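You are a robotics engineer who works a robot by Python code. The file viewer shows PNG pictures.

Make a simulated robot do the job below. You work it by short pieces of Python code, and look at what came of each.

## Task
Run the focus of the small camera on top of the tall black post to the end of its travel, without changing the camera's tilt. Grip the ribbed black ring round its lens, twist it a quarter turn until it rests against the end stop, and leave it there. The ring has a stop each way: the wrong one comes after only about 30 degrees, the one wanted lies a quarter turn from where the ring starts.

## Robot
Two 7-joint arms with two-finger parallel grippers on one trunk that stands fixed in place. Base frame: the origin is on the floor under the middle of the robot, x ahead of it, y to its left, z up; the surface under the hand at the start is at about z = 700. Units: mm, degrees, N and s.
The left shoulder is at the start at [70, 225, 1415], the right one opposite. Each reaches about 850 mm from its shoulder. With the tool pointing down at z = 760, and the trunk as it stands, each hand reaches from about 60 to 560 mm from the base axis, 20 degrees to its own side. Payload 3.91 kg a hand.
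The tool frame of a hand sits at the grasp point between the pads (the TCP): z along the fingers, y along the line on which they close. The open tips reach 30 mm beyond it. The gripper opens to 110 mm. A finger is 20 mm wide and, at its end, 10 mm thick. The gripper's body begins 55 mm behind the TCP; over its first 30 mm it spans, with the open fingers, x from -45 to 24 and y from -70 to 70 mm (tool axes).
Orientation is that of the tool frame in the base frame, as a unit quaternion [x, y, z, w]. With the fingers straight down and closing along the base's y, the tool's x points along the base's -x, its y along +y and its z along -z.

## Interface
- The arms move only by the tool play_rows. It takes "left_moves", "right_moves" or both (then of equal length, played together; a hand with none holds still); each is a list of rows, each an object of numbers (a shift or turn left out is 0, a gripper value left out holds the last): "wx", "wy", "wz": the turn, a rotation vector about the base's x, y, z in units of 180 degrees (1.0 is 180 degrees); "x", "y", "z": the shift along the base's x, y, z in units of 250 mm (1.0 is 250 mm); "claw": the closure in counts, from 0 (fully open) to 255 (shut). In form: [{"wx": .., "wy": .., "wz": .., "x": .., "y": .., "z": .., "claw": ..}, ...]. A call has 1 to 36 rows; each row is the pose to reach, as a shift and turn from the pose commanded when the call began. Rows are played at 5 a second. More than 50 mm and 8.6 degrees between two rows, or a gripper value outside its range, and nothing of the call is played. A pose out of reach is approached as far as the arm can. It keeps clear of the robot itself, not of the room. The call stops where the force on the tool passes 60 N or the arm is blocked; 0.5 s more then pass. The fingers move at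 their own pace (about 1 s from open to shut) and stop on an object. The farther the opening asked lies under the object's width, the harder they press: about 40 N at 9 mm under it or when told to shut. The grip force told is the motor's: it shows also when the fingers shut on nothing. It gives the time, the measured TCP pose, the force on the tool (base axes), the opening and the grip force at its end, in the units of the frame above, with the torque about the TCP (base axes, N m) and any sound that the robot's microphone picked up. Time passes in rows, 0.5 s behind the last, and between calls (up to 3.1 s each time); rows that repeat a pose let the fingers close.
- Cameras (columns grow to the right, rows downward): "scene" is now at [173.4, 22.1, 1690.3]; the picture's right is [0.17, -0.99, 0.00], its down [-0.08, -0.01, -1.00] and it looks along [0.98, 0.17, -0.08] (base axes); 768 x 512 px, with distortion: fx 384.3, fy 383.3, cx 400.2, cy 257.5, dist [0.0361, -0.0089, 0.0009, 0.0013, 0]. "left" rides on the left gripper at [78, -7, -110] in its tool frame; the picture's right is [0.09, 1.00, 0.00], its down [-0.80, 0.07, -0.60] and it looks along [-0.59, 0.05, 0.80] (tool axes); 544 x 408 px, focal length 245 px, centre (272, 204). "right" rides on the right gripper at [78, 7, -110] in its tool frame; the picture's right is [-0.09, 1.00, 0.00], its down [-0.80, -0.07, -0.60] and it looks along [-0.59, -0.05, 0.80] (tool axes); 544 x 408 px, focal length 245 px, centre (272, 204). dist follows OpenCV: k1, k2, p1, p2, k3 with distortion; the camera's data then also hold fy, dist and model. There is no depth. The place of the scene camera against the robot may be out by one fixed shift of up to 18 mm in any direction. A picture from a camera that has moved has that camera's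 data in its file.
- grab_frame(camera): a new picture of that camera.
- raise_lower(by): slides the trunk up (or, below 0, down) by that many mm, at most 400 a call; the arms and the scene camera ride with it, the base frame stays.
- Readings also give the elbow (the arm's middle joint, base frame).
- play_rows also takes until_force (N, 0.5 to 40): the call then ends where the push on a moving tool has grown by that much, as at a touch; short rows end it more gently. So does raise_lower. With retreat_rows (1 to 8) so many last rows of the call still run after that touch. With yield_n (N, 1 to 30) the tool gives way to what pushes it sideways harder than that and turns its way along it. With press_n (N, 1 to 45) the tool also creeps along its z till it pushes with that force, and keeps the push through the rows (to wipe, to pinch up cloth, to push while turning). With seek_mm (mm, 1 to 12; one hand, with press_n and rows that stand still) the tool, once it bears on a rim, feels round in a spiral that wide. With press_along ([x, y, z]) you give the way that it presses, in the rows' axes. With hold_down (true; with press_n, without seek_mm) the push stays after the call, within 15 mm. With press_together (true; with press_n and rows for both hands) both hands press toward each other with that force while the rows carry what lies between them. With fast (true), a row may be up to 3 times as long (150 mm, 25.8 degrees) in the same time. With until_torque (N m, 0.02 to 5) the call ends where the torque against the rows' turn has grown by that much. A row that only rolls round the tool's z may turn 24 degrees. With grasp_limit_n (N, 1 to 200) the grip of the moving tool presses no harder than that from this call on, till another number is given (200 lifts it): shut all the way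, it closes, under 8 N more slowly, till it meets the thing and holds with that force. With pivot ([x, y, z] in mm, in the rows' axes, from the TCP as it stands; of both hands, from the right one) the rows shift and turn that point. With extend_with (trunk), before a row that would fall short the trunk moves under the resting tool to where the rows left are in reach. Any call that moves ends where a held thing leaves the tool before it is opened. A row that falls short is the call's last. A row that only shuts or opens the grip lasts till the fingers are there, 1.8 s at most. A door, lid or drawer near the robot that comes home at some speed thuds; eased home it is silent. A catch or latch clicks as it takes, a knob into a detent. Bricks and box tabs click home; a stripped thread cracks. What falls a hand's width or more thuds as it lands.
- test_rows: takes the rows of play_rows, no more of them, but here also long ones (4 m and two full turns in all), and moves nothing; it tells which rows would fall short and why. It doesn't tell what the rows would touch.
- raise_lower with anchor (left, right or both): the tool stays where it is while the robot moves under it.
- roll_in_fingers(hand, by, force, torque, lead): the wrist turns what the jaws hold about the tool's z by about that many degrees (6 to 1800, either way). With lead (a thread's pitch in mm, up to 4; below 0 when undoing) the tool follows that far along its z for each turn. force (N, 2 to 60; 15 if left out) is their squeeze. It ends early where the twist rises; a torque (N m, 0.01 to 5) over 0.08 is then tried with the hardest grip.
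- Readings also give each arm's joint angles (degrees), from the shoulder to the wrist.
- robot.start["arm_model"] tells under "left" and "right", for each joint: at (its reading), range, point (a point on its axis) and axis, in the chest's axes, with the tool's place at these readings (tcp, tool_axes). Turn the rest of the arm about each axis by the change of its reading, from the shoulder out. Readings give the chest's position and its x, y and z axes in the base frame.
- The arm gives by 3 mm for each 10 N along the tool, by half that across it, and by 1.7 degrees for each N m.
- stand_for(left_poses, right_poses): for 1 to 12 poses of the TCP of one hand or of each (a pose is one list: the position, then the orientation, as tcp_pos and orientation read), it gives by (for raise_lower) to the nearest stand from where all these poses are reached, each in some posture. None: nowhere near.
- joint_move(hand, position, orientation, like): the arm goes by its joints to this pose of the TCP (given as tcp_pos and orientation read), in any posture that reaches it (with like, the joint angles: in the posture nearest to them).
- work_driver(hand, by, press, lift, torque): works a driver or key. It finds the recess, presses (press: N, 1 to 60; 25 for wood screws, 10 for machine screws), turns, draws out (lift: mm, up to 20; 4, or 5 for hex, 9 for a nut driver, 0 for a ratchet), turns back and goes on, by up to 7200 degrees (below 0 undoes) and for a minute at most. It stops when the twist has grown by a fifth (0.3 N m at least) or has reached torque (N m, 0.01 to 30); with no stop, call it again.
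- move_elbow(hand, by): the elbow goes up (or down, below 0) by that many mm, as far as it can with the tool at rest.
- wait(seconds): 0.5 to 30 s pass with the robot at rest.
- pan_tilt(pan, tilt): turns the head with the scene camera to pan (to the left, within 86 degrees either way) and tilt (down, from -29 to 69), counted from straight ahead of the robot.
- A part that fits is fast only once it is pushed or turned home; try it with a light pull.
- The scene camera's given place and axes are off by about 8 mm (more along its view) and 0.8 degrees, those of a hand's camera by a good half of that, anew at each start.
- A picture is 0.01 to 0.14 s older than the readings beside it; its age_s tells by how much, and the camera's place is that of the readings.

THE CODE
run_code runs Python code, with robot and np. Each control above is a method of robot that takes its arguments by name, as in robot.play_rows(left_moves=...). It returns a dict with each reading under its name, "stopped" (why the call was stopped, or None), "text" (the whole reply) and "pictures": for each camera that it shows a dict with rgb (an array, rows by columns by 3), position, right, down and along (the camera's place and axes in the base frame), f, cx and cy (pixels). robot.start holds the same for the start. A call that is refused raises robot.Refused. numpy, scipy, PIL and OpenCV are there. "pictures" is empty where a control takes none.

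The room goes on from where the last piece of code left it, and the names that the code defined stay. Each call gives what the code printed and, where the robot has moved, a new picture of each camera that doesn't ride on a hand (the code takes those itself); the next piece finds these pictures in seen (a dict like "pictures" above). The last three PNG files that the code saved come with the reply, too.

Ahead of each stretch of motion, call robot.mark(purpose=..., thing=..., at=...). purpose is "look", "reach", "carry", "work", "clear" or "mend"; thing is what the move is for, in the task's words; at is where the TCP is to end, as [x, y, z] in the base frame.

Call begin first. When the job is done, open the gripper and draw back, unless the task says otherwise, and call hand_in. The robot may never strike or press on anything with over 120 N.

Request:
begin()

```text
The code runs in /workdir/runs/start0.
t: 0.0
left_tcp_pos: [329.5, 647.6, 1409.4]
left_orientation: [0.0, 1.0, -0.001, -0.001]
left_wrist_force: [0.0, -0.6, -0.2]
left_torque: [-0.01, -0.01, -0.01]
left_opening: 110.1
left_gripper_force: 0.0
left_joint angles: [170.1, 24.7, 133.9, 79.5, -32.8, 72.8, 98.0]
left_elbow: [128.8, 363.7, 1675.6]
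right_tcp_pos: [429.7, -223.9, 1412.9]
right_orientation: [0.0, 1.0, 0.0, -0.001]
right_wrist_force: [-0.9, -0.6, -0.6]
right_torque: [0.0, 0.01, 0.0]
right_opening: 110.1
right_gripper_force: 0.2
right_joint angles: [-19.0, 146.3, 44.2, 104.8, -83.0, 52.5, 140.4]
right_elbow: [165.8, -380.0, 1653.7]
trunk travel left (down, up): [-910.0, 30.0]
chest position: [3.6, 1.5, 1415.1]
chest axes: [[1.0, 0.0, -0.003], [0.0, 1.0, -0.0012], [0.003, 0.0012, 1.0]]
head pan, tilt: [9.6, 4.4]
at 0 s; pictures: scene
```

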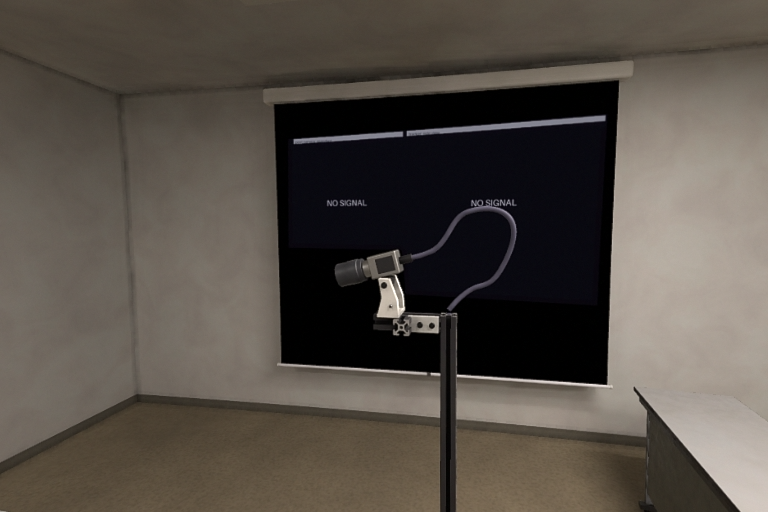

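```python
from PIL import Image
import json
print(robot.start.keys())
print(robot.start['arm_model'])
p=robot.start['pictures']['scene']
print({k:v for k,v in p.items() if k!='rgb'})
im=Image.fromarray(p['rgb'])
im.crop((310,190,530,360)).resize((1320,1020),Image.LANCZOS).save('a.png')
for c in ['left','right']:
    r=robot.grab_frame(camera=c)
    q=r['pictures'][c]
    print({k:v for k,v in q.items() if k!='rgb'})
    Image.fromarray(q['rgb']).save(c+'.png')
```

```text
dict_keys(['stopped', 'text', 't', 'left_tcp_pos', 'left_orientation', 'left_wrist_force', 'left_torque', 'left_opening', 'left_gripper_force', 'left_joint angles', 'left_elbow', 'right_tcp_pos', 'right_orientation', 'right_wrist_force', 'right_torque', 'right_opening', 'right_gripper_force', 'right_joint angles', 'right_elbow', 'trunk travel left (down, up)', 'chest position', 'chest axes', 'head pan, tilt', 'pictures', 'arm_model'])
{'left': {'at': [170.09, 24.71, 133.89, 79.55, -32.81, 72.84, 98.02], 'range': [[-66.0, 170.0], [-23.0, 147.0], [-147.0, 147.0], [2.0, 144.0], [-84.0, 84.0], [-115.0, 115.0], [-172.0, 172.0]], 'point': [[65.8, 153.4, 0.6], [65.8, 223.4, 0.6], [79.6, 260.9, 81.3], [124.5, 361.5, 261.1], [310.4, 572.6, 210.7], [320.5, 643.5, 188.7], [320.7, 643.6, 133.7]], 'axis': [[0.0, -1.0, -0.0012], [-0.9856, -0.0002, 0.1691], [-0.1536, -0.4169, -0.8959], [-0.7593, 0.63, -0.163], [-0.0364, -0.2912, -0.956], [-0.9902, 0.1394, -0.0048], [-0.005, -0.0011, 1.0]], 'slides': [False, False, False, False, False, False, False], 'tcp': [321.4, 643.8, -1.3], 'tool_axes': [[-1.0, -0.0001, -0.005], [-0.0001, 1.0, 0.0011], [0.005, 0.0011, -1.0]]}, 'right': {'at': [-18.98, 146.31, 44.2, 104.8, -82.95, 52.54, 140.4], 'range': [[-66.0, 170.0], [-23.0, 147.0], [-147.0, 147.0], [2.0, 144.0], [-84.0, 84.0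], [-115.0, 115.0], [-172.0, 172.0]], 'point': [[65.8, -156.6, 0.2], [65.8, -226.6, 0.1], [89.9, -276.6, 71.0], [162.3, -381.7, 238.9], [373.4, -189.3, 234.9], [419.5, -227.1, 189.4], [419.8, -227.1, 134.4]], 'axis': [[0.0, -1.0, -0.0012], [-0.9466, -0.0004, 0.3224], [0.2683, -0.5556, 0.787], [-0.5317, 0.5958, 0.6019], [0.4646, -0.389, 0.7955], [0.6376, 0.7704, 0.0043], [0.005, 0.0015, -1.0]], 'slides': [False, False, False, False, False, False, False], 'tcp': [420.5, -226.9, -0.6], 'tool_axes': [[-1.0, 0.0002, -0.005], [0.0002, 1.0, 0.0015], [0.005, 0.0015, -1.0]]}}
{'position': array([ 173.4,   22.1, 1690.3]), 'right': array([ 1.671e-01, -9.859e-01,  6.000e-04]), 'down': array([-0.0794, -0.0141, -0.9967]), 'along': array([ 0.9827,  0.1665, -0.0807]), 'f': 384.3, 'cx': 400.2, 'cy': 257.5, 'fy': 383.3, 'dist': array([ 0.0361, -0.0089,  0.0009,  0.0013,  0.    ]), 'model': 'radial', 'age_s': 0.039}
{'position': array([ 252. ,  640.1, 1520.5]), 'right': array([-0.0862,  0.9963, -0.0018]), 'down': array([0.8011, 0.0704, 0.5944]), 'along': array([ 0.5923,  0.0497, -0.8042]), 'f': 245.2, 'cx': 272.0, 'cy': 204.0, 'age_s': 0.023}
{'position': array([ 349.1, -216.7, 1521.2]), 'right': array([ 0.0877,  0.9961, -0.0011]), 'down': array([ 0.8022, -0.07  ,  0.593 ]), 'along': array([ 0.5907, -0.0529, -0.8052]), 'f': 245.2, 'cx': 272.0, 'cy': 204.0, 'age_s': 0.038}
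at 0 s; pictures: a.png, left.png, right.png
```

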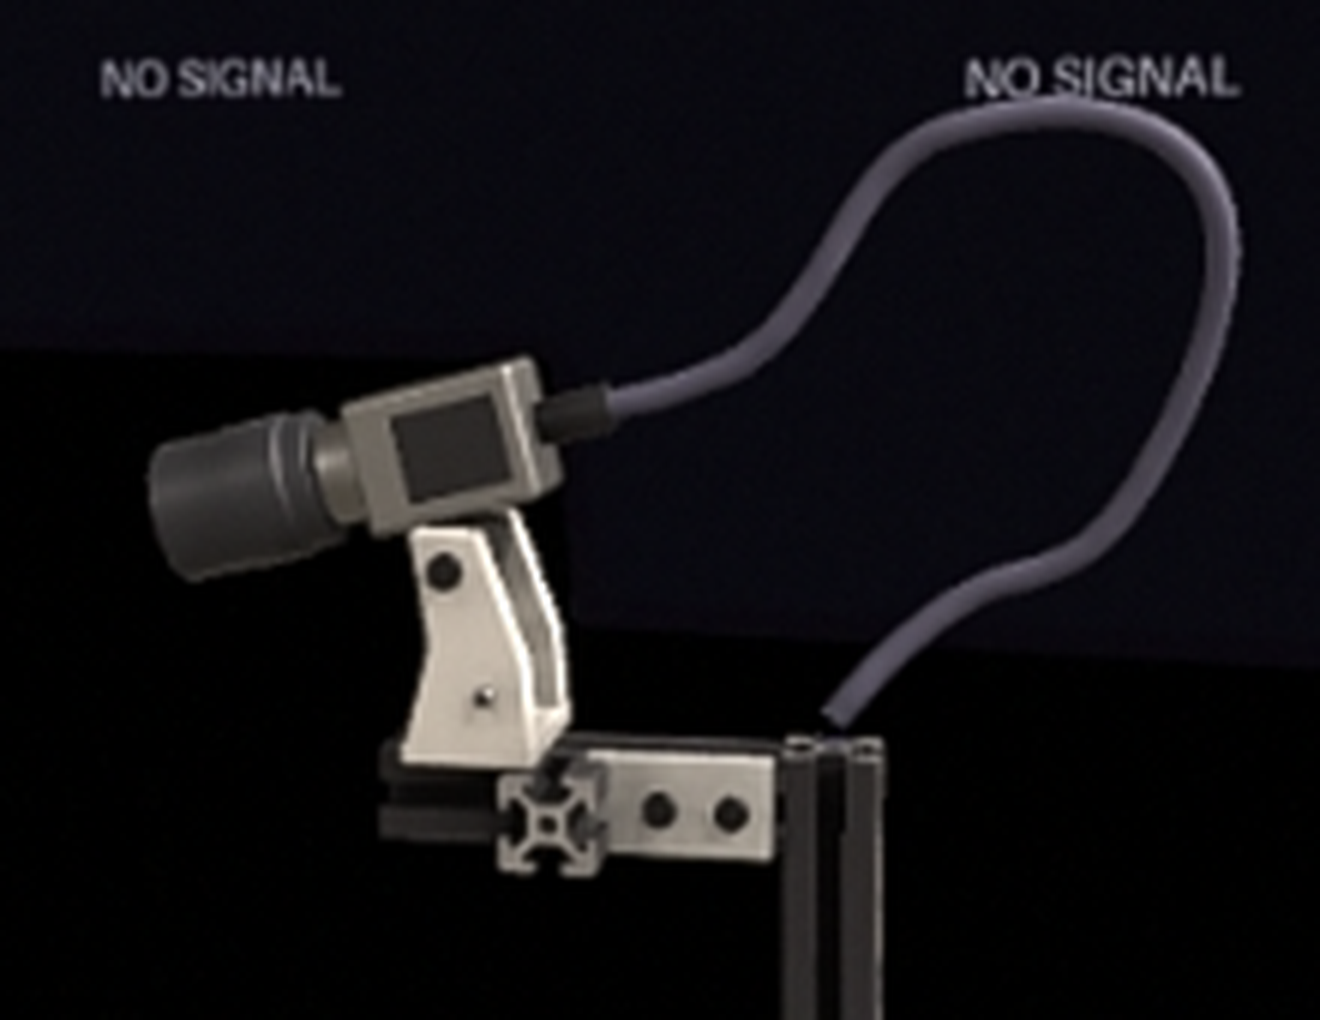

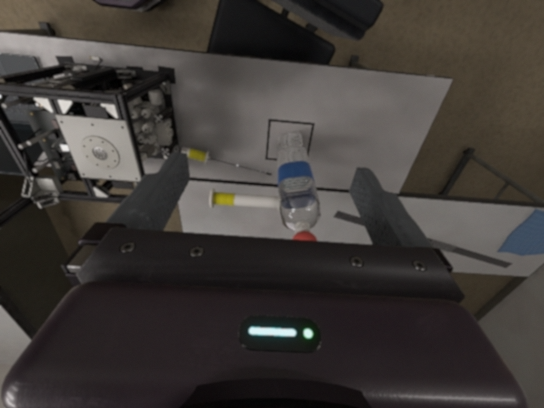

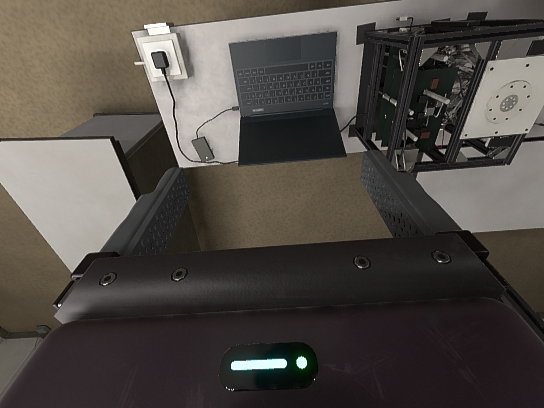

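```python
import cv2
from scipy.spatial.transform import Rotation as R
np.set_printoptions(precision=3,suppress=True)
S0=robot.start['pictures']['scene']
L0=robot.grab_frame(camera='left')['pictures']['left']
R0=robot.grab_frame(camera='right')['pictures']['right']
def ray(p,u,v):
    if 'dist' in p:
        K=np.array([[p['f'],0,p['cx']],[0,p['fy'],p['cy']],[0,0,1]])
        x,y=cv2.undistortPoints(np.array([[[u,v]]],float),K,np.array(p['dist']))[0,0]
    else: x,y=(u-p['cx'])/p['f'],(v-p['cy'])/p['f']
    d=p['along']+x*p['right']+y*p['down']
    return np.array(p['position']),d/np.linalg.norm(d)
def proj(p,X):
    X=np.atleast_2d(X)-p['position']
    c=np.stack([X@p['right'],X@p['down'],X@p['along']],1)
    K=np.array([[p['f'],0,p['cx']],[0,p.get('fy',p['f']),p['cy']],[0,0,1]])
    return cv2.projectPoints(c,np.zeros(3),np.zeros(3),K,np.array(p.get('dist',np.zeros(5))))[0][:,0]
def avg(cam,n=8):
    ps=[robot.grab_frame(camera=cam)['pictures'][cam] for i in range(n)]
    p=dict(ps[-1]); p['rgb']=np.mean([q['rgb'].astype(float) for q in ps],0); return p
def crop(p,box,s,name,gamma=1):
    a=(255*(np.clip(p['rgb'],0,255)/255.)**gamma).astype(np.uint8)
    im=Image.fromarray(a).crop(box); im=im.resize((im.width*s,im.height*s),Image.BICUBIC); im.save(name); return im
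SA=avg('scene',8)
crop(SA,(325,235,425,310),12,'a.png',0.6)
crop(L0,(0,130,140,260),7,'b.png',0.6)
crop(R0,(350,100,544,260),6,'c.png',0.6)
print(robot.grab_frame(camera='scene')['text'])
```

```text
taken
at 0 s; pictures: a.png, b.png, c.png
```

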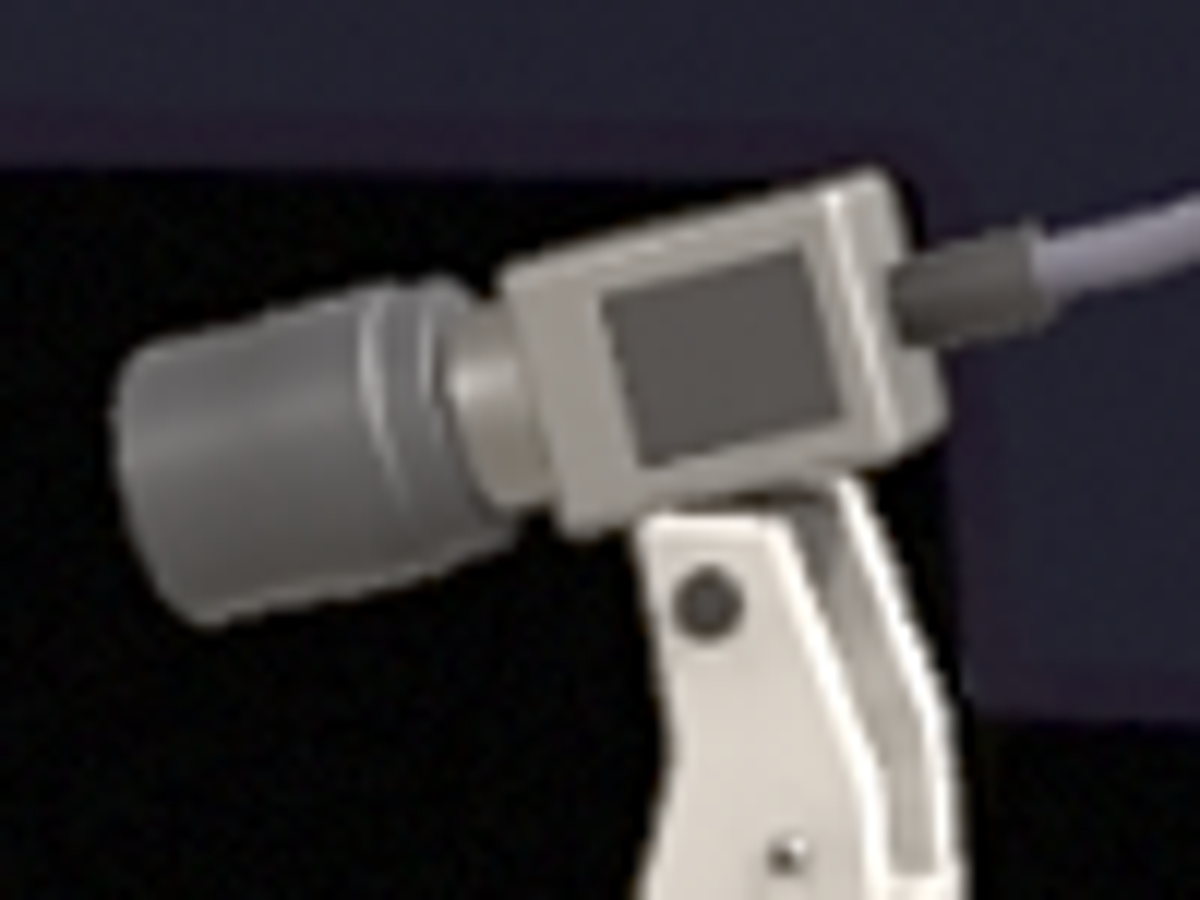

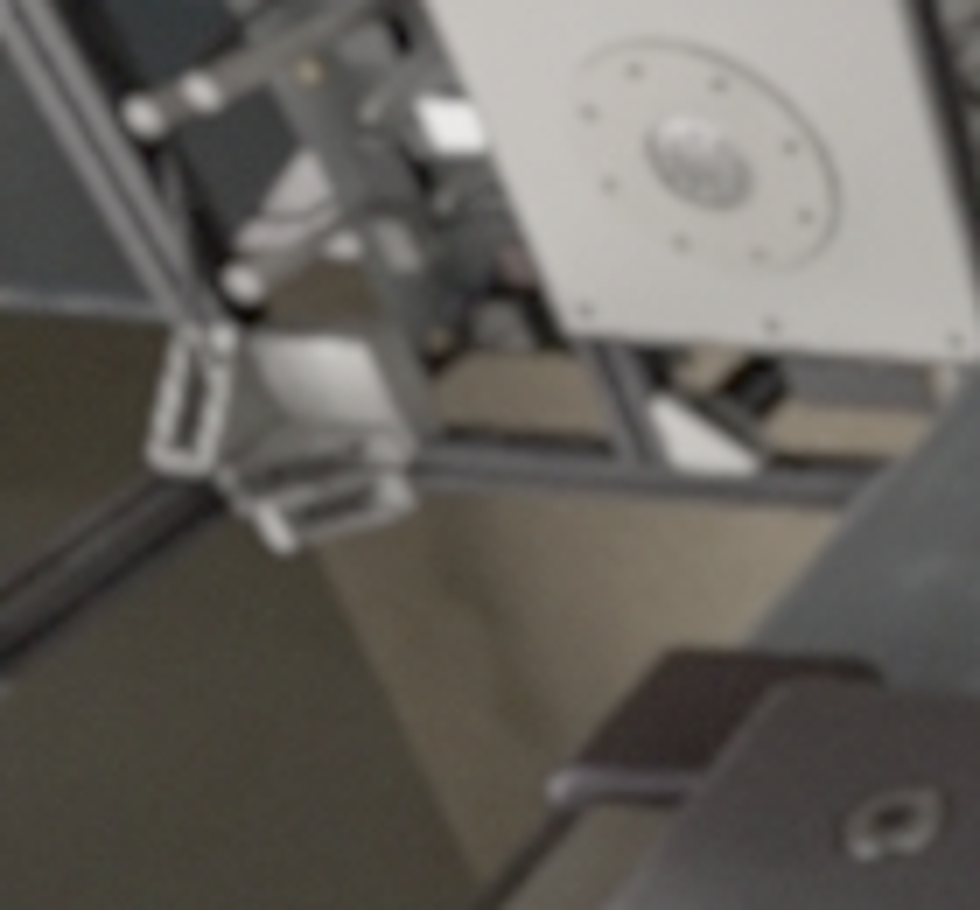

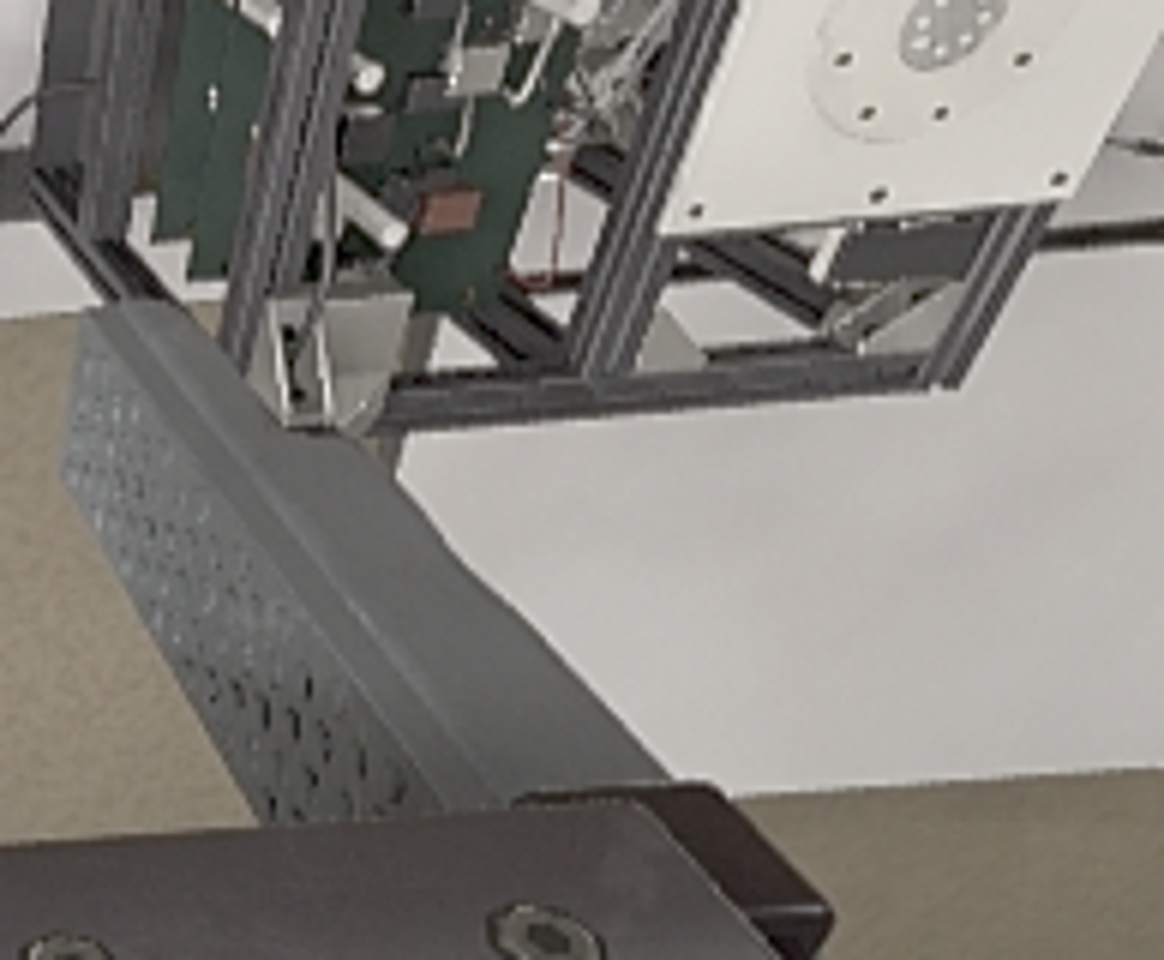

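```python
def ixy(a,b):
    A=np.array([a[1][:2],-b[1][:2]]).T; t=np.linalg.solve(A,(b[0]-a[0])[:2]); return a[0]+t[0]*a[1], b[0]+t[1]*b[1]
print(ixy(ray(S0,448,400),ray(L0,13.8,210.5)))
print(ixy(ray(S0,448,400),ray(R0,398,171)))
def onx(p,u,v,x):
    o,d=ray(p,u,v); return o+d*(x-o[0])/d[0]
for x in (560,580,600,620,640):
    print(x,onx(S0,325+170/12-.5,235+490/12-.5,x),onx(S0,325+885/12-.5,235+310/12-.5,x))
# plate on frame
def tri(rs):
    A=np.zeros((3,3));b=np.zeros(3)
    for o,d in rs:
        M=np.eye(3)-np.outer(d,d);A+=M;b+=M@o
    X=np.linalg.solve(A,b); return X,[np.linalg.norm(np.cross(X-o,d)) for o,d in rs]
print(tri([ray(L0,99.5,153),ray(R0,508.5,103)]))
print(tri([ray(L0,83.3,174),ray(R0,465.5,134.7)]),tri([ray(L0,136,178.3),ray(R0,526,129.3)]))
crop(SA,(360,290,470,350),11,'a.png',0.6)
```

```text
(array([ 673.952,   42.461, 1459.69 ]), array([ 673.952,   42.461, 1049.277]))
(array([ 639.562,   41.062, 1475.534]), array([ 639.562,   41.062, 1033.848]))
560 [ 560.     153.489 1638.695] [ 560.      89.628 1655.602]
580 [ 580.     160.287 1636.025] [ 580.      93.121 1653.807]
600 [ 600.     167.084 1633.356] [ 600.      96.615 1652.012]
620 [ 620.     173.881 1630.686] [ 620.     100.108 1650.217]
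640 [ 640.     180.678 1628.016] [ 640.     103.601 1648.422]
(array([527.089, 259.009, 989.393]), [np.float64(3.27731846456186), np.float64(3.277318464561957)])
(array([590.369, 198.32 , 986.405]), [np.float64(3.0760320480894054), np.float64(3.0760320480893326)]) (array([589.789, 326.587, 987.505]), [np.float64(3.9805870658211604), np.float64(3.980587065821287)])
at 0 s; pictures: a.png
```

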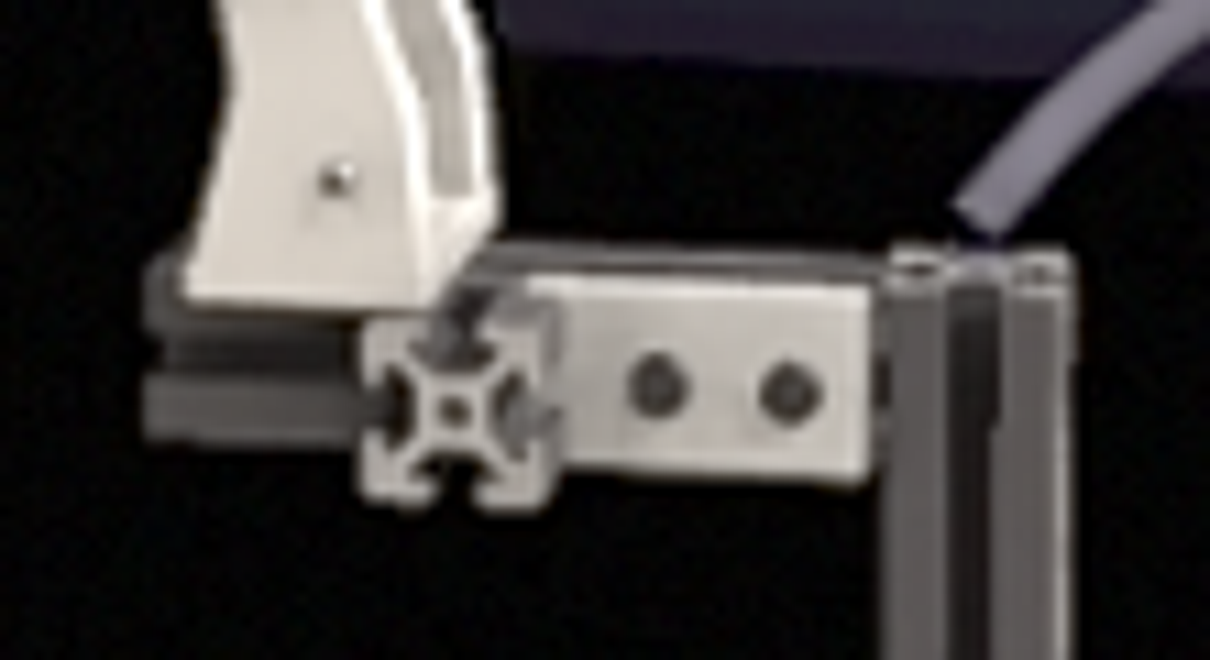

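```python
from scipy.optimize import least_squares
AM=robot.start['arm_model']['left']
def fk(q,st=robot.start):
    Rr=np.eye(3);t=np.zeros(3);pts=[]
    for i in range(7):
        a=np.array(AM['axis'][i]);a/=np.linalg.norm(a);p=np.array(AM['point'][i])
        pts.append(Rr@p+t)
        Ri=R.from_rotvec(a*np.radians(q[i]-AM['at'][i])).as_matrix()
        t=Rr@(p-Ri@p)+t;Rr=Rr@Ri
    C=np.array(st['chest axes']).T;c=np.array(st['chest position'])
    return C@(Rr@np.array(AM['tcp'])+t)+c, C@Rr@np.array(AM['tool_axes']).T, np.array(pts)@C.T+c
q0=np.array(robot.start['left_joint angles'])
print(fk(q0)[:2])
def toolR(z,roll):
    # roll 0: tool x (hand camera) up
    z=z/np.linalg.norm(z);x=np.array([0,0,1.])-z[2]*z;x/=np.linalg.norm(x)
    return R.from_matrix(np.stack([x,np.cross(z,x),z],1))*R.from_euler('z',roll,degrees=True)
def mkrows(p0,R0_,poses,claws=None):
    rows=[]
    for i,(p,Q) in enumerate(poses):
        w=(Q*R0_.inv()).as_rotvec()/np.pi;d=(np.array(p)-p0)/250
        r=dict(x=d[0],y=d[1],z=d[2],wx=w[0],wy=w[1],wz=w[2]);r={k:float(v) for k,v in r.items()}
        if claws is not None: r['claw']=float(claws[i])
        rows.append(r)
    return rows
zt=np.array([0,-np.cos(np.radians(14.8)),np.sin(np.radians(14.8))])
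F=np.array([630,178,1629.])
p0=np.array(robot.start['left_tcp_pos']);Q0=R.from_quat(robot.start['left_orientation'])
rg=np.array(AM['range'])
def ik(p,Q,qi,w=0.02):
    f=lambda q:np.r_[fk(q)[0]-p,200*(R.from_matrix(fk(q)[1])*Q.inv()).as_rotvec(),w*(q-qi)]
    s=least_squares(f,np.clip(qi,rg[:,0]+.1,rg[:,1]-.1),bounds=(rg[:,0],rg[:,1]));return s.x,np.linalg.norm(s.fun[:6])
for roll in (-180,-135,-90,-45,0,45,90):
    Q=toolR(zt,roll);p=F-110*zt
    print(roll,Q.as_matrix()[:,0],np.degrees((Q*Q0.inv()).magnitude()))
    q=q0.copy()
    for s in np.linspace(0,1,16)[1:]:
        q,e=ik(p0+(p-p0)*s,R.from_rotvec((Q*Q0.inv()).as_rotvec()*s)*Q0,q)
    q2,e2=ik(F,Q,q)
    print('  ',q,e,q2,e2,fk(q2)[2][3])
    print('  ',robot.test_rows(left_moves=mkrows(p0,Q0,[(p,Q),(F,Q)]))['text'])
```

```text
(array([ 325.221,  645.582, 1412.483]), array([[-1.   ,  0.   ,  0.003],
       [ 0.   ,  1.   ,  0.001],
       [-0.003,  0.001, -1.   ]]))
-180 [ 0.    -0.255 -0.967] 128.88237457934298
   [149.235  11.852 147.     71.159  84.    -13.126 172.   ] 154.34512941718435 [143.356  -1.25  147.     65.383  84.    -30.327 172.   ] 135.7115991092361 [ 261.912  229.161 1646.08 ]
   left hand would fall short: row 1, 2 (row 1: joint 1, 7 at its end (1 is at the shoulder); short by 423.0 mm and 107.0 degrees; another posture of the arm reaches the last pose; with extend_with the robot looks for a place from which the rows are in reach)
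-135 [ 0.707 -0.181 -0.684] 153.04500809025888
   [144.418  11.868 147.     62.997  84.    -17.465 135.204] 153.4417136631931 [ 113.177   10.609   79.234    2.      77.129 -115.     172.   ] 11.266923206800676 [ 335.579  299.374 1533.364]
   left hand would fall short: row 1, 2 (row 1: joint 1, 5 at its end (1 is at the shoulder); short by 311.0 mm and 94.0 degrees; another posture of the arm reaches the last pose; with extend_with the robot looks for a place from which the rows are in reach)
-90 [1. 0. 0.] 179.90921037585878
   [145.586  -3.066 147.     71.544 -84.    115.    172.   ] 457.208983211953 [144.869 -13.883 147.     69.781 -84.    115.    172.   ] 495.4514608342968 [ 252.107  163.42  1645.903]
   left hand would fall short: row 1, 2 (row 1: the arm would meet the robot's body; short by 383.0 mm and 136.0 degrees; another posture of the arm reaches the last pose; with extend_with the robot looks for a place from which the rows are in reach)
-45 [0.707 0.181 0.684] 152.8724689568404
   [147.338  -1.126 147.     62.871 -78.565 115.    172.   ] 411.994571228885 [143.674 -12.305 147.     55.396 -84.    115.    172.   ] 451.4536529745741 [ 257.816  171.533 1643.314]
   left hand would fall short: row 1, 2 (row 1: joint 6 at its end (1 is at the shoulder); short by 384.0 mm and 115.0 degrees; another posture of the arm reaches the last pose; with extend_with the robot looks for a place from which the rows are in reach)
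0 [0.    0.255 0.967] 128.7400090052796
   [145.463  -1.307 147.     50.77  -68.55  115.    172.   ] 391.9468614494343 [135.507 -12.215 147.     29.977 -84.    115.    172.   ] 421.7447898311062 [ 288.35   171.996 1614.298]
   left hand would fall short: row 1, 2 (row 1: joint 6 at its end (1 is at the shoulder); short by 373.0 mm and 95.0 degrees; another posture of the arm reaches the last pose; with extend_with the robot looks for a place from which the rows are in reach)
45 [-0.707  0.181  0.684] 111.23218410310434
   [142.814  -2.01  147.     43.419 -70.229 115.    140.406] 391.03959352165657 [125.434 -11.512 147.      2.    -84.    115.    172.   ] 393.601054932647 [ 320.289  175.624 1573.297]
   left hand would fall short: row 1, 2 (row 1: joint 3, 6 at its end (1 is at the shoulder); short by 358.0 mm and 78.0 degrees; another posture of the arm reaches the last pose; with extend_with the robot looks for a place from which the rows are in reach)
90 [-1.  0.  0.] 104.6854526941232
   [142.839  -2.005 147.     43.471 -70.187 115.     95.369] 391.02959799025183 [127.658 -13.748 147.      2.    -84.    115.    154.606] 387.27254508064937 [ 312.27   164.112 1581.602]
   left hand would fall short: row 1, 2 (row 1: joint 3, 6 at its end (1 is at the shoulder); short by 351.0 mm and 72.0 degrees; another posture of the arm reaches the last pose; with extend_with the robot looks for a place from which the rows are in reach)
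at 0 s; pictures: scene
```

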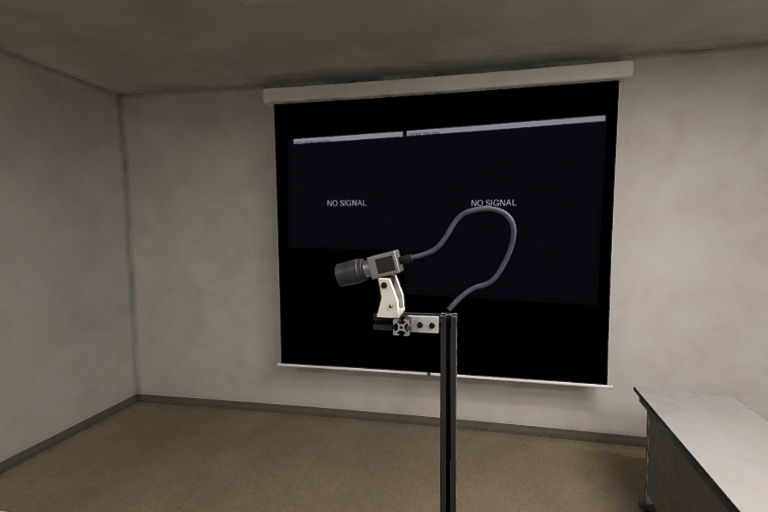

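```python
rng=np.random.default_rng(0)
sols=[]
Q=toolR(zt,0)
for i in range(120):
    qi=rng.uniform(rg[:,0],rg[:,1])
    q,e=ik(F,Q,qi,w=0.002)
    if e<0.5:
        m=np.minimum(q-rg[:,0],rg[:,1]-q)[:6].min()
        sols.append((m,q))
sols.sort(key=lambda s:-s[0])
for m,q in sols[:60]:
    q2,e2=ik(F-110*zt,Q,q)
    print(round(m),q.round(0),fk(q)[2][3].round(0),q2.round(0),round(e2,1))
```

```text
43 [100.  40. -85.  51.  39.  72. -40.] [ 308.  403. 1458.] [ 92.  42. -70.  39.  32.  91. -43.] 0.0
42 [ 96.  40. -60.  53. -31.  73. -96.] [ 307.  406. 1449.] [ 99.  45. -70.  41. -26.  90. -93.] 0.0
42 [ 96.  41. -60.  53. -31.  73. -95.] [ 307.  407. 1448.] [ 99.  45. -70.  41. -25.  90. -93.] 0.0
42 [ 99.  42. -82.  54.  29.  73. -48.] [ 303.  409. 1455.] [ 93.  44. -70.  41.  25.  90. -49.] 0.0
42 [ 96.  41. -61.  53. -29.  73. -94.] [ 306.  407. 1448.] [ 99.  45. -70.  41. -24.  90. -92.] 0.0
42 [ 99.  42. -82.  54.  28.  73. -48.] [ 303.  410. 1455.] [ 93.  44. -70.  41.  24.  90. -50.] 0.0
42 [ 99.  42. -81.  54.  25.  73. -51.] [ 302.  411. 1454.] [ 93.  44. -70.  42.  22.  89. -52.] 0.0
42 [ 99.  42. -80.  54.  25.  73. -51.] [ 302.  411. 1454.] [ 93.  44. -70.  42.  21.  89. -52.] 0.0
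42 [ 98.  42. -80.  55.  24.  73. -51.] [ 302.  411. 1453.] [ 93.  44. -70.  42.  21.  89. -52.] 0.0
42 [ 98.  42. -80.  55.  23.  73. -53.] [ 302.  412. 1453.] [ 93.  44. -70.  43.  20.  89. -54.] 0.0
42 [ 95.  42. -63.  55. -20.  73. -87.] [ 303.  411. 1447.] [ 97.  46. -70.  43. -17.  89. -86.] 0.0
42 [ 95.  42. -63.  55. -20.  73. -87.] [ 303.  412. 1447.] [ 97.  46. -70.  43. -17.  89. -86.] 0.0
42 [ 96.  42. -65.  56. -17.  73. -84.] [ 302.  413. 1446.] [ 97.  46. -70.  43. -14.  89. -83.] 0.0
42 [ 98.  43. -77.  56.  15.  73. -59.] [ 300.  414. 1451.] [ 94.  45. -70.  44.  13.  89. -59.] 0.0
42 [ 96.  42. -65.  56. -16.  73. -83.] [ 302.  413. 1446.] [ 97.  46. -70.  44. -13.  89. -82.] 0.0
42 [ 96.  42. -66.  56. -13.  73. -81.] [ 301.  414. 1446.] [ 96.  46. -69.  44. -11.  89. -80.] 0.0
42 [ 96.  42. -66.  56. -12.  73. -81.] [ 301.  414. 1446.] [ 96.  46. -69.  44. -11.  89. -80.] 0.0
42 [ 96.  42. -66.  56. -12.  73. -81.] [ 301.  414. 1446.] [ 96.  46. -69.  44. -11.  89. -80.] 0.0
42 [ 97.  43. -75.  56.  12.  73. -62.] [ 300.  415. 1450.] [ 94.  45. -70.  44.  10.  89. -62.] 0.0
42 [ 97.  43. -75.  56.  11.  73. -62.] [ 299.  415. 1450.] [ 94.  46. -70.  44.   9.  89. -63.] 0.0
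42 [ 97.  43. -75.  56.  11.  73. -62.] [ 299.  415. 1450.] [ 94.  46. -70.  44.   9.  89. -63.] 0.0
42 [ 97.  43. -74.  56.  10.  73. -63.] [ 299.  415. 1449.] [ 94.  46. -70.  44.   8.  89. -64.] 0.0
42 [ 96.  43. -67.  56. -10.  73. -79.] [ 300.  415. 1446.] [ 96.  46. -69.  44.  -9.  89. -78.] 0.0
42 [ 96.  43. -67.  56.  -9.  73. -78.] [ 300.  415. 1447.] [ 96.  46. -69.  44.  -8.  89. -77.] 0.0
42 [ 96.  43. -68.  57.  -7.  73. -76.] [ 300.  415. 1447.] [ 96.  46. -69.  44.  -6.  89. -76.] 0.0
42 [ 96.  43. -68.  57.  -6.  73. -76.] [ 300.  415. 1447.] [ 95.  46. -69.  44.  -6.  89. -76.] 0.0
42 [ 97.  43. -73.  57.   6.  73. -66.] [ 299.  416. 1449.] [ 94.  46. -70.  44.   5.  88. -66.] 0.0
42 [ 97.  43. -73.  57.   5.  73. -67.] [ 299.  416. 1448.] [ 94.  46. -70.  44.   4.  88. -67.] 0.0
42 [ 96.  43. -70.  57.  -1.  73. -72.] [ 299.  416. 1447.] [ 95.  46. -70.  45.  -1.  88. -72.] 0.0
42 [ 96.  43. -70.  57.  -1.  73. -71.] [ 299.  416. 1447.] [ 95.  46. -70.  45.  -1.  88. -71.] 0.0
42 [100.  39. -87.  50.  42.  72. -37.] [ 310.  400. 1459.] [ 92.  41. -70.  38.  35.  91. -40.] 0.0
40 [  97.   38.  -57.   49.  -44.   72. -106.] [ 312.  398. 1454.] [ 101.   43.  -72.   38.  -35.   91. -101.] 0.0
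40 [  97.   38.  -57.   49.  -44.   72. -107.] [ 313.  397. 1454.] [ 101.   43.  -72.   38.  -35.   91. -102.] 0.0
38 [  97.   38.  -56.   48.  -46.   72. -108.] [ 314.  395. 1456.] [ 102.   43.  -73.   37.  -36.   92. -103.] 0.0
37 [100.  38. -88.  48.  47.  72. -33.] [ 313.  396. 1460.] [ 92.  40. -69.  37.  38.  92. -37.] 0.0
33 [100.  38. -89.  46.  51.  72. -30.] [ 315.  392. 1461.] [ 92.  39. -69.  35.  40.  93. -35.] 0.0
29 [100.  36. -90.  44.  55.  72. -26.] [ 318.  387. 1461.] [ 92.  39. -69.  34.  42.  94. -33.] 0.0
25 [  99.   35.  -55.   42.  -59.   72. -120.] [ 320.  382. 1467.] [ 104.   41.  -76.   33.  -44.   94. -110.] 0.0
23 [ 100.   34.  -55.   41.  -61.   72. -121.] [ 321.  380. 1469.] [ 104.   41.  -76.   33.  -44.   94. -111.] 0.0
22 [100.  34. -91.  40.  62.  72. -19.] [ 325.  377. 1462.] [ 92.  37. -67.  32.  46.  95. -29.] 0.0
21 [100.  34. -91.  39.  63.  72. -18.] [ 326.  374. 1462.] [ 92.  37. -67.  31.  47.  95. -28.] 0.0
16 [100.  31. -91.  35.  68.  73. -13.] [ 332.  364. 1461.] [ 92.  35. -66.  29.  49.  97. -25.] 0.0
16 [100.  31. -91.  35.  68.  73. -13.] [ 332.  363. 1461.] [ 92.  35. -66.  29.  50.  97. -25.] 0.0
10 [ 99.  28. -89.  30.  74.  76.  -7.] [ 340.  349. 1459.] [ 92.  33. -64.  26.  52.  99. -22.] 0.0
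10 [ 99.  28. -89.  29.  74.  76.  -7.] [ 340.  348. 1459.] [ 92.  33. -64.  26.  52.  99. -22.] 0.0
6 [ 98.  25. -84.  24.  78.  80.  -2.] [ 347.  332. 1457.] [ 92.  31. -62.  23.  55. 102. -19.] 0.0
3 [ 97.  21. -76.  18.  81.  88.   3.] [ 354.  312. 1456.] [ 93.  29. -58.  19.  58. 106. -16.] 0.0
1 [ 97.  16. -64.  12.  83. 100.   6.] [ 360.  289. 1460.] [ 94.  25. -53.  13.  60. 112. -13.] 0.0
1 [ 98.  12. -53.   7.  83. 112.   7.] [ 361.  270. 1471.] [ 95.  23. -51.  10.  61. 115. -12.] 0.0
at 0 s; pictures: none, as the robot has not moved
```

```python
Q=toolR(zt,0);P1=F-130*zt
q1,e=ik(P1,Q,np.array([94,45,-70,43,15,89,-57.]));print(q1,e,P1,Q.as_quat())
for s in np.linspace(0,1,16):
    p,M,pts=fk(q0+(q1-q0)*s)
    d=(P1-p0)/np.linalg.norm(P1-p0)
    print(round(s,2),p.round(0),M[:,2].round(2),pts[3].round(0),pts[5].round(0),round(np.linalg.norm(np.cross(p-p0,d))),round(np.linalg.norm(p-F)))
print(robot.stand_for(left_poses=[list(map(float,np.r_[F,toolR(zt,r).as_quat()])) for r in (-100,-50,0,50,100)])['text'])
```

```text
[ 93.228  44.471 -69.157  39.476  14.65   92.441 -57.811] 0.0020395356358754273 [ 630.     303.687 1595.792] [ 0.431 -0.431  0.56   0.56 ]
0.0 [ 325.  646. 1412.] [ 0.  0. -1.] [ 129.  363. 1675.] [ 325.  645. 1602.] 6 599
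0.07 [ 240.  698. 1397.] [-0.15  0.02 -0.99] [ 147.  372. 1666.] [ 268.  693. 1585.] 43 690
0.13 [ 148.  732. 1407.] [-0.31  0.04 -0.95] [ 164.  380. 1655.] [ 207.  725. 1587.] 106 767
0.2 [  59.  747. 1443.] [-0.48  0.04 -0.88] [ 179.  386. 1644.] [ 151.  739. 1610.] 188 827
0.27 [ -16.  742. 1504.] [-0.64  0.02 -0.77] [ 193.  392. 1633.] [ 106.  738. 1649.] 281 867
0.33 [ -68.  720. 1582.] [-0.78 -0.01 -0.62] [ 206.  396. 1621.] [  81.  722. 1701.] 376 885
0.4 [ -90.  682. 1672.] [-0.89 -0.07 -0.45] [ 219.  400. 1608.] [  80.  695. 1757.] 462 880
0.47 [ -78.  632. 1763.] [-0.96 -0.15 -0.26] [ 232.  403. 1595.] [ 104.  660. 1811.] 529 852
0.53 [ -32.  575. 1843.] [-0.97 -0.24 -0.06] [ 244.  405. 1581.] [ 152.  621. 1853.] 569 801
0.6 [  44.  514. 1904.] [-0.93 -0.35  0.13] [ 256.  407. 1565.] [ 220.  582. 1878.] 576 729
0.67 [ 144.  455. 1936.] [-0.83 -0.48  0.3 ] [ 267.  409. 1547.] [ 301.  545. 1879.] 548 638
0.73 [ 257.  401. 1934.] [-0.68 -0.6   0.41] [ 277.  410. 1528.] [ 387.  515. 1855.] 484 531
0.8 [ 373.  357. 1895.] [-0.51 -0.72  0.47] [ 286.  412. 1507.] [ 470.  493. 1805.] 390 411
0.87 [ 481.  324. 1822.] [-0.32 -0.82  0.47] [ 292.  415. 1484.] [ 542.  481. 1734.] 271 285
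0.93 [ 569.  306. 1720.] [-0.15 -0.91  0.39] [ 295.  418. 1460.] [ 597.  479. 1645.] 138 169
1.0 [ 630.  304. 1596.] [ 0.   -0.97  0.26] [ 296.  422. 1435.] [ 630.  487. 1547.] 0 130
by: 0.0
at 0 s; pictures: scene
```

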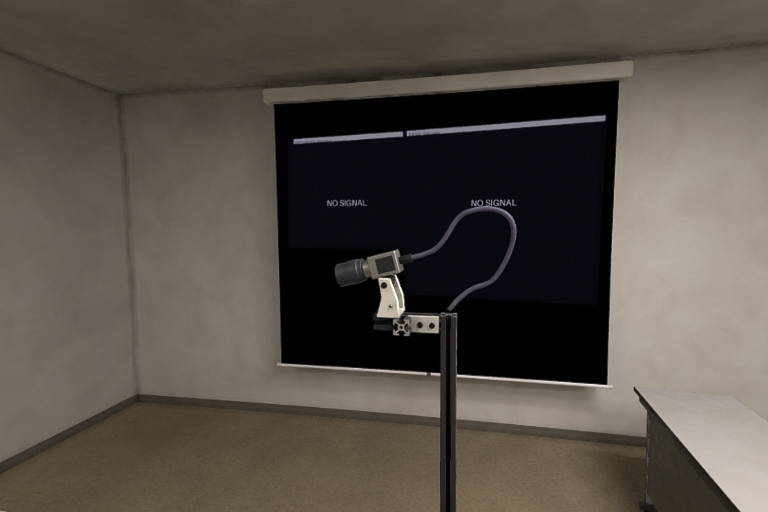

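```python
PA=np.array([530,420,1570.]);QA=toolR(np.array([0.30,-0.92,0.24]),0)
qa,e=ik(PA,QA,np.array([94,60,-70,60,15,80,-57.]));print(qa,e)
robot.mark(purpose='reach',thing='ribbed black focus ring',at=PA.tolist())
try:
    r=robot.joint_move(hand='left',position=PA.tolist(),orientation=QA.as_quat().tolist(),like=qa.tolist())
    print(r['text'])
    LA=avg('left');crop(LA,(0,0,544,408),2,'a.png',0.8)
except robot.Refused as ex: print('refused',ex)
```

```text
[ 81.937  79.038 -66.767  70.519  23.76   77.653 -54.043] 0.00864712323996897
refused it found no way there; nothing moved
at 0 s; pictures: scene
```

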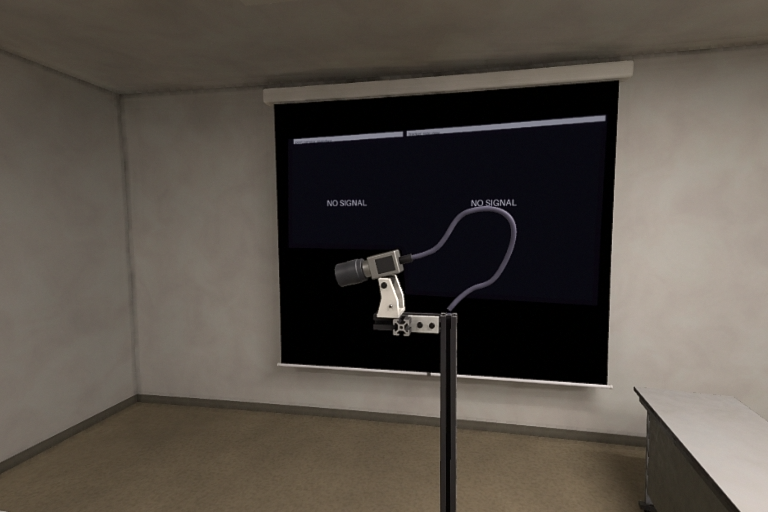

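```python
import time
AX=[np.array(a)/np.linalg.norm(a) for a in AM['axis']];PT=np.array(AM['point'])
Cc=np.array(robot.start['chest axes']).T;cc=np.array(robot.start['chest position'])
def fkb(qs):
    n=len(qs);Rr=np.tile(np.eye(3),(n,1,1));t=np.zeros((n,3));pts=[]
    for i in range(7):
        p=PT[i];pts.append(Rr@p+t)
        Ri=R.from_rotvec(np.outer(np.radians(qs[:,i]-AM['at'][i]),AX[i])).as_matrix()
        t=np.einsum('nij,nj->ni',Rr,p-Ri@p)+t;Rr=Rr@Ri
    return (Rr@np.array(AM['tcp'])+t)@Cc.T+cc, Cc@Rr@np.array(AM['tool_axes']).T, np.stack(pts,1)@Cc.T+cc
def seg(qa_,qb_,n=14):
    qs=qa_+np.linspace(0,1,n)[:,None]*(qb_-qa_);p,M,pts=fkb(qs)
    d=p[-1]-p[0];s=np.clip((p-p[0])@d/(d@d+1e-9),0,1)
    dev=np.linalg.norm(p-p[0]-s[:,None]*d,axis=1).max()
    sink=min(p[0,2],p[-1,2])-p[:,2].min()
    L=np.linalg.norm(np.diff(p,axis=0),axis=1).sum()
    Rm=R.from_matrix(M);A=np.degrees((Rm[1:]*Rm[:-1].inv()).magnitude().sum())
    return dev,sink,L,A,np.linalg.norm(p-F,axis=1).min()
from scipy.optimize import minimize
def cost(qm):
    a=seg(q0,qm);b=seg(qm,q1)
    return a[2]+b[2]+2*(a[3]+b[3])+10*(max(0,a[0]-160)+max(0,b[0]-160)+max(0,a[1]-30)+max(0,b[1]-30)+max(0,128-b[4])+max(0,250-a[4]))+0.3*(np.abs(qm-q0).sum()+np.abs(qm-q1).sum())
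res=[];t0=time.time()
for i in range(14):
    qi=(q0+q1)/2+rng.normal(0,35,7)
    s=minimize(cost,np.clip(qi,rg[:,0]+8,rg[:,1]-8),method='L-BFGS-B',bounds=list(zip(rg[:,0]+8,rg[:,1]-8)),options=dict(maxiter=60,eps=1e-2))
    res.append((s.fun,s.x))
    if time.time()-t0>40:break
res.sort(key=lambda x:x[0])
for c,qm in res: print(round(c),qm.round(0),fk(qm)[0].round(0),fk(qm)[1][:,2].round(2),np.round(seg(q0,qm)),np.round(seg(qm,q1)))
t0=time.time()
for zz,pp in [((1,0,0),(600,560,1520)),((0.7,0.7,0),(550,680,1520)),((0.9,0.3,0.3),(560,600,1550)),((0.7,0,-0.7),(500,600,1420))]:
    print(zz,robot.test_rows(left_moves=mkrows(p0,Q0,[(pp,toolR(np.array(zz,float),0)),(P1,toolR(zt,0)),(F,toolR(zt,0))]))['text'],time.time()-t0)
```

```text
1648 [ 52.  22.  76.  54.  -9. 107.  39.] [ 274.  681. 1365.] [-0.76 -0.04  0.64] [ 91.   9. 290. 133. 599.] [160.   0. 712.  88. 128.]
1657 [ 55.  19.  73.  48.   2. 107.  41.] [ 337.  671. 1355.] [-0.73  0.09  0.68] [127.   0. 307. 140. 599.] [160.   0. 681.  93. 128.]
1809 [115.  14.  56.  19.  62. 107.  98.] [ 418.  578. 1734.] [-0.81  0.44  0.38] [160.   0. 512. 123. 464.] [160.   0. 581. 122. 130.]
1834 [125.  20.  61.  15.  21. 107.  52.] [ 364.  624. 1767.] [-0.87  0.49 -0.  ] [160.   0. 518. 107. 537.] [160.   0. 640. 131. 130.]
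1853 [118.   5.  58.  28.  36. 107.  24.] [ 405.  530. 1769.] [-0.87  0.47  0.13] [160.   0. 542. 136. 441.] [160.   0. 593. 118. 130.]
1856 [124.   9.  69.  20.  -4. 107.  28.] [ 417.  559. 1771.] [-0.73  0.66 -0.17] [159.   0. 533. 104. 459.] [160.   0. 628. 144. 130.]
1856 [122.  10.  58.  25.  30. 107.  24.] [ 374.  563. 1780.] [-0.89  0.45  0.06] [160.   0. 536. 130. 487.] [160.   0. 615. 120. 130.]
1856 [127.  19.  68.  12.  -9. 107.  28.] [ 378.  621. 1767.] [-0.75  0.62 -0.21] [160.   0. 519.  99. 528.] [160.   0. 648. 147. 130.]
1867 [130.   4.  64.  30.   2. 107.  34.] [ 335.  536. 1819.] [-0.78  0.56 -0.27] [149.   0. 548.  93. 501.] [160.   0. 662. 138. 130.]
1874 [129.  10.  67.  22. -20. 107.  15.] [ 357.  570. 1801.] [-0.7   0.64 -0.31] [156.   0. 541.  94. 507.] [160.   0. 654. 148. 130.]
1878 [133.  19.  68.  15.  -3. 107.  24.] [ 334.  623. 1793.] [-0.76  0.59 -0.28] [148.   0. 515. 100. 559.] [160.   0. 678. 145. 130.]
1914 [126.   3.  73.  24. -40. 107. -11.] [ 413.  527. 1780.] [-0.54  0.77 -0.34] [158.   0. 546. 104. 438.] [160.   0. 641. 158. 130.]
1977 [113.   4.  56.  28.  54. 107. -26.] [ 434.  518. 1744.] [-0.83  0.45  0.32] [160.   0. 537. 196. 410.] [160.   0. 564. 132. 130.]
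2264 [114.   8.  58.  28. -59. 104.   2.] [ 405.  538. 1763.] [-0.72  0.69 -0.04] [199.   0. 607.  96. 445.] [160.   0. 565. 152. 129.]
(1, 0, 0) left hand would fall short: row 1, 2, 3 (row 1: joint 3, 6 at its end (1 is at the shoulder); short by 222.0 mm and 131.0 degrees; another posture of the arm reaches the last pose; with extend_with the robot looks for a place from which the rows are in reach) 0.5384552478790283
(0.7, 0.7, 0) left hand would fall short: row 2, 3 (row 2: the arm is stretched; short by 252.0 mm and 158.0 degrees; another posture of the arm reaches the last pose; with extend_with the robot looks for a place from which the rows are in reach) 1.502547264099121
(0.9, 0.3, 0.3) left hand would fall short: row 2, 3 (row 2: the arm would meet the robot's body; short by 253.0 mm and 226.0 degrees; another posture of the arm reaches the last pose; with extend_with the robot looks for a place from which the rows are in reach) 2.8531172275543213
(0.7, 0, -0.7) left hand would fall short: row 1, 2, 3 (row 1: joint 1, 3, 7 at its end (1 is at the shoulder); short by 107.0 mm and 109.0 degrees; another posture of the arm reaches the last pose; with extend_with the robot looks for a place from which the rows are in reach) 3.453709363937378
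at 0 s; pictures: scene
```

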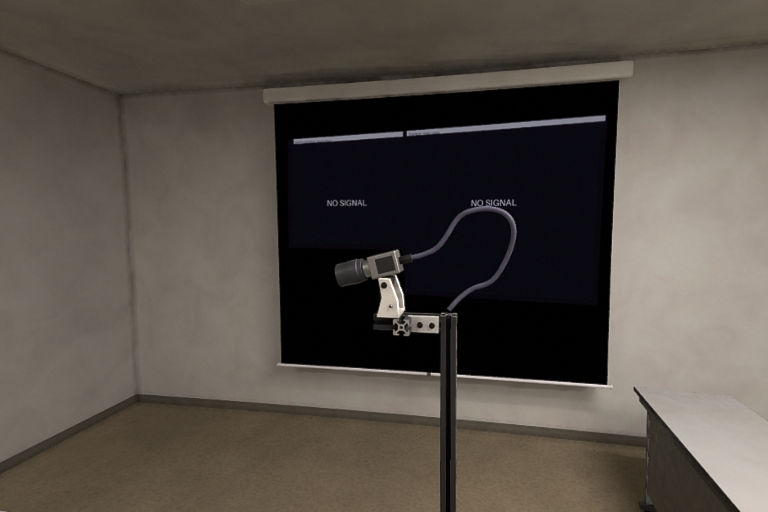

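```python
def seg2(qa_,qb_,n=14):
    qs=qa_+np.linspace(0,1,n)[:,None]*(qb_-qa_);p,M,pts=fkb(qs)
    d=p[-1]-p[0];s=np.clip((p-p[0])@d/(d@d+1e-9),0,1)
    dev=np.linalg.norm(p-p[0]-s[:,None]*d,axis=1).max()
    sink=min(p[0,2],p[-1,2])-p[:,2].min()
    L=np.linalg.norm(np.diff(p,axis=0),axis=1).sum()
    W=np.linalg.norm(np.diff(pts[:,5],axis=0),axis=1).sum()
    Rm=R.from_matrix(M);A=np.degrees((Rm[1:]*Rm[:-1].inv()).magnitude().sum())
    return dev,sink,L,A,np.linalg.norm(p-F,axis=1).min(),W,pts[:,5,2].min()
for wback in (0,400):
  def cost(qm):
    a=seg2(q0,qm);b=seg2(qm,q1)
    return a[2]+b[2]+a[5]+b[5]+1.5*(a[3]+b[3])+10*(max(0,a[0]-160)+max(0,b[0]-160)+max(0,a[1]-30)+max(0,b[1]-30)+max(0,128-b[4])+max(0,250-a[4]))+0.5*(np.abs(qm-q0).sum()+np.abs(qm-q1).sum())-wback*min(0.2,fkb(qm[None])[1][0,0,2])
  res=[];t0=time.time()
  for i in range(12):
    qi=np.array([60,35,20,60,0,40,0])+rng.normal(0,25,7)
    s=minimize(cost,np.clip(qi,rg[:,0]+8,rg[:,1]-8),method='L-BFGS-B',bounds=list(zip(rg[:,0]+8,rg[:,1]-8)),options=dict(maxiter=80,eps=1e-2))
    res.append((s.fun,s.x))
    if time.time()-t0>25:break
  res.sort(key=lambda x:x[0])
  for c,qm in res[:7]: print(round(c),qm.round(0),fk(qm)[0].round(0),fk(qm)[1][:,2].round(2),np.round(seg2(q0,qm)),np.round(seg2(qm,q1)))
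  print()
```

```text
2420 [ 63.  22.  66.  47. -33. 107.   2.] [ 353.  663. 1445.] [-0.86  0.13  0.49] [ 160.   27.  404.  127.  588.  384. 1352.] [ 160.    0.  627.   99.  128.  338. 1352.]
2437 [ 62.  24.  67.  46. -30. 107. -15.] [ 340.  675. 1439.] [-0.86  0.1   0.51] [ 160.   30.  390.  136.  599.  378. 1342.] [ 160.    0.  640.   96.  130.  355. 1342.]
2444 [ 65.  22.  60.  47.  13. 107.  47.] [ 364.  655. 1468.] [-0.75 -0.01  0.66] [ 160.   30.  418.  136.  569.  380. 1341.] [ 159.    0.  607.   86.  128.  379. 1341.]
2452 [ 57.  23.  73.  51. -43. 107.   9.] [ 299.  675. 1402.] [-0.87  0.09  0.48] [ 123.   30.  338.  123.  599.  365. 1310.] [ 160.    0.  678.  101.  128.  391. 1310.]
2455 [ 56.  23.  72.  51. -42. 107.   9.] [ 308.  673. 1404.] [-0.85  0.09  0.51] [ 133.   30.  352.  124.  599.  374. 1306.] [ 154.    0.  664.  101.  128.  383. 1306.]
2458 [ 63.  22.  63.  45. -27. 107. -30.] [ 374.  657. 1447.] [-0.83  0.14  0.54] [ 160.   25.  428.  146.  573.  406. 1344.] [ 153.    0.  604.   97.  128.  327. 1344.]
2466 [ 68.  21.  57.  44.  13. 107.  -1.] [ 392.  644. 1483.] [-0.76  0.04  0.65] [ 160.   23.  444.  155.  543.  400. 1359.] [ 160.    0.  584.   87.  128.  350. 1359.]

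2709 [ 70.  22.  50.  47.  72. 107.  90.] [ 374.  622. 1523.] [-0.56 -0.03  0.83] [ 160.   29.  454.  152.  523.  352. 1366.] [ 157.    0.  561.   81.  128.  390. 1366.]
2741 [ 66.  22.  58.  46.  18. 107.  38.] [ 378.  648. 1477.] [-0.73 -0.    0.68] [ 160.   27.  433.  141.  555.  388. 1348.] [ 158.    0.  593.   84.  128.  369. 1348.]
2747 [ 62.  22.  54.  45.  36. 107.  27.] [ 387.  642. 1468.] [-0.6  -0.03  0.8 ] [ 160.   30.  448.  161.  549.  401. 1315.] [ 144.    0.  568.   78.  129.  381. 1315.]
2760 [ 63.  22.  63.  48.  -7. 107.  30.] [ 355.  661. 1454.] [-0.81  0.03  0.59] [ 160.   30.  406.  131.  583.  380. 1343.] [ 160.    0.  622.   91.  128.  368. 1343.]
2769 [ 65.  22.  65.  45. -35. 107.  -3.] [ 368.  662. 1450.] [-0.86  0.18  0.48] [ 160.   24.  417.  129.  579.  396. 1359.] [ 160.    0.  616.  102.  129.  321. 1359.]
2778 [ 66.  21.  64.  44. -43. 107. -22.] [ 380.  654. 1455.] [-0.86  0.24  0.45] [ 160.   21.  432.  132.  565.  407. 1370.] [ 160.    0.  605.  104.  128.  298. 1370.]
2788 [ 48.  23.  64.  51.  19. 107.  36.] [ 325.  667. 1391.] [-0.55 -0.08  0.83] [ 153.   30.  382.  154.  599.  418. 1233.] [ 126.    0.  622.   77.  128.  451. 1233.]
at 0 s; pictures: none, as the robot has not moved
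```

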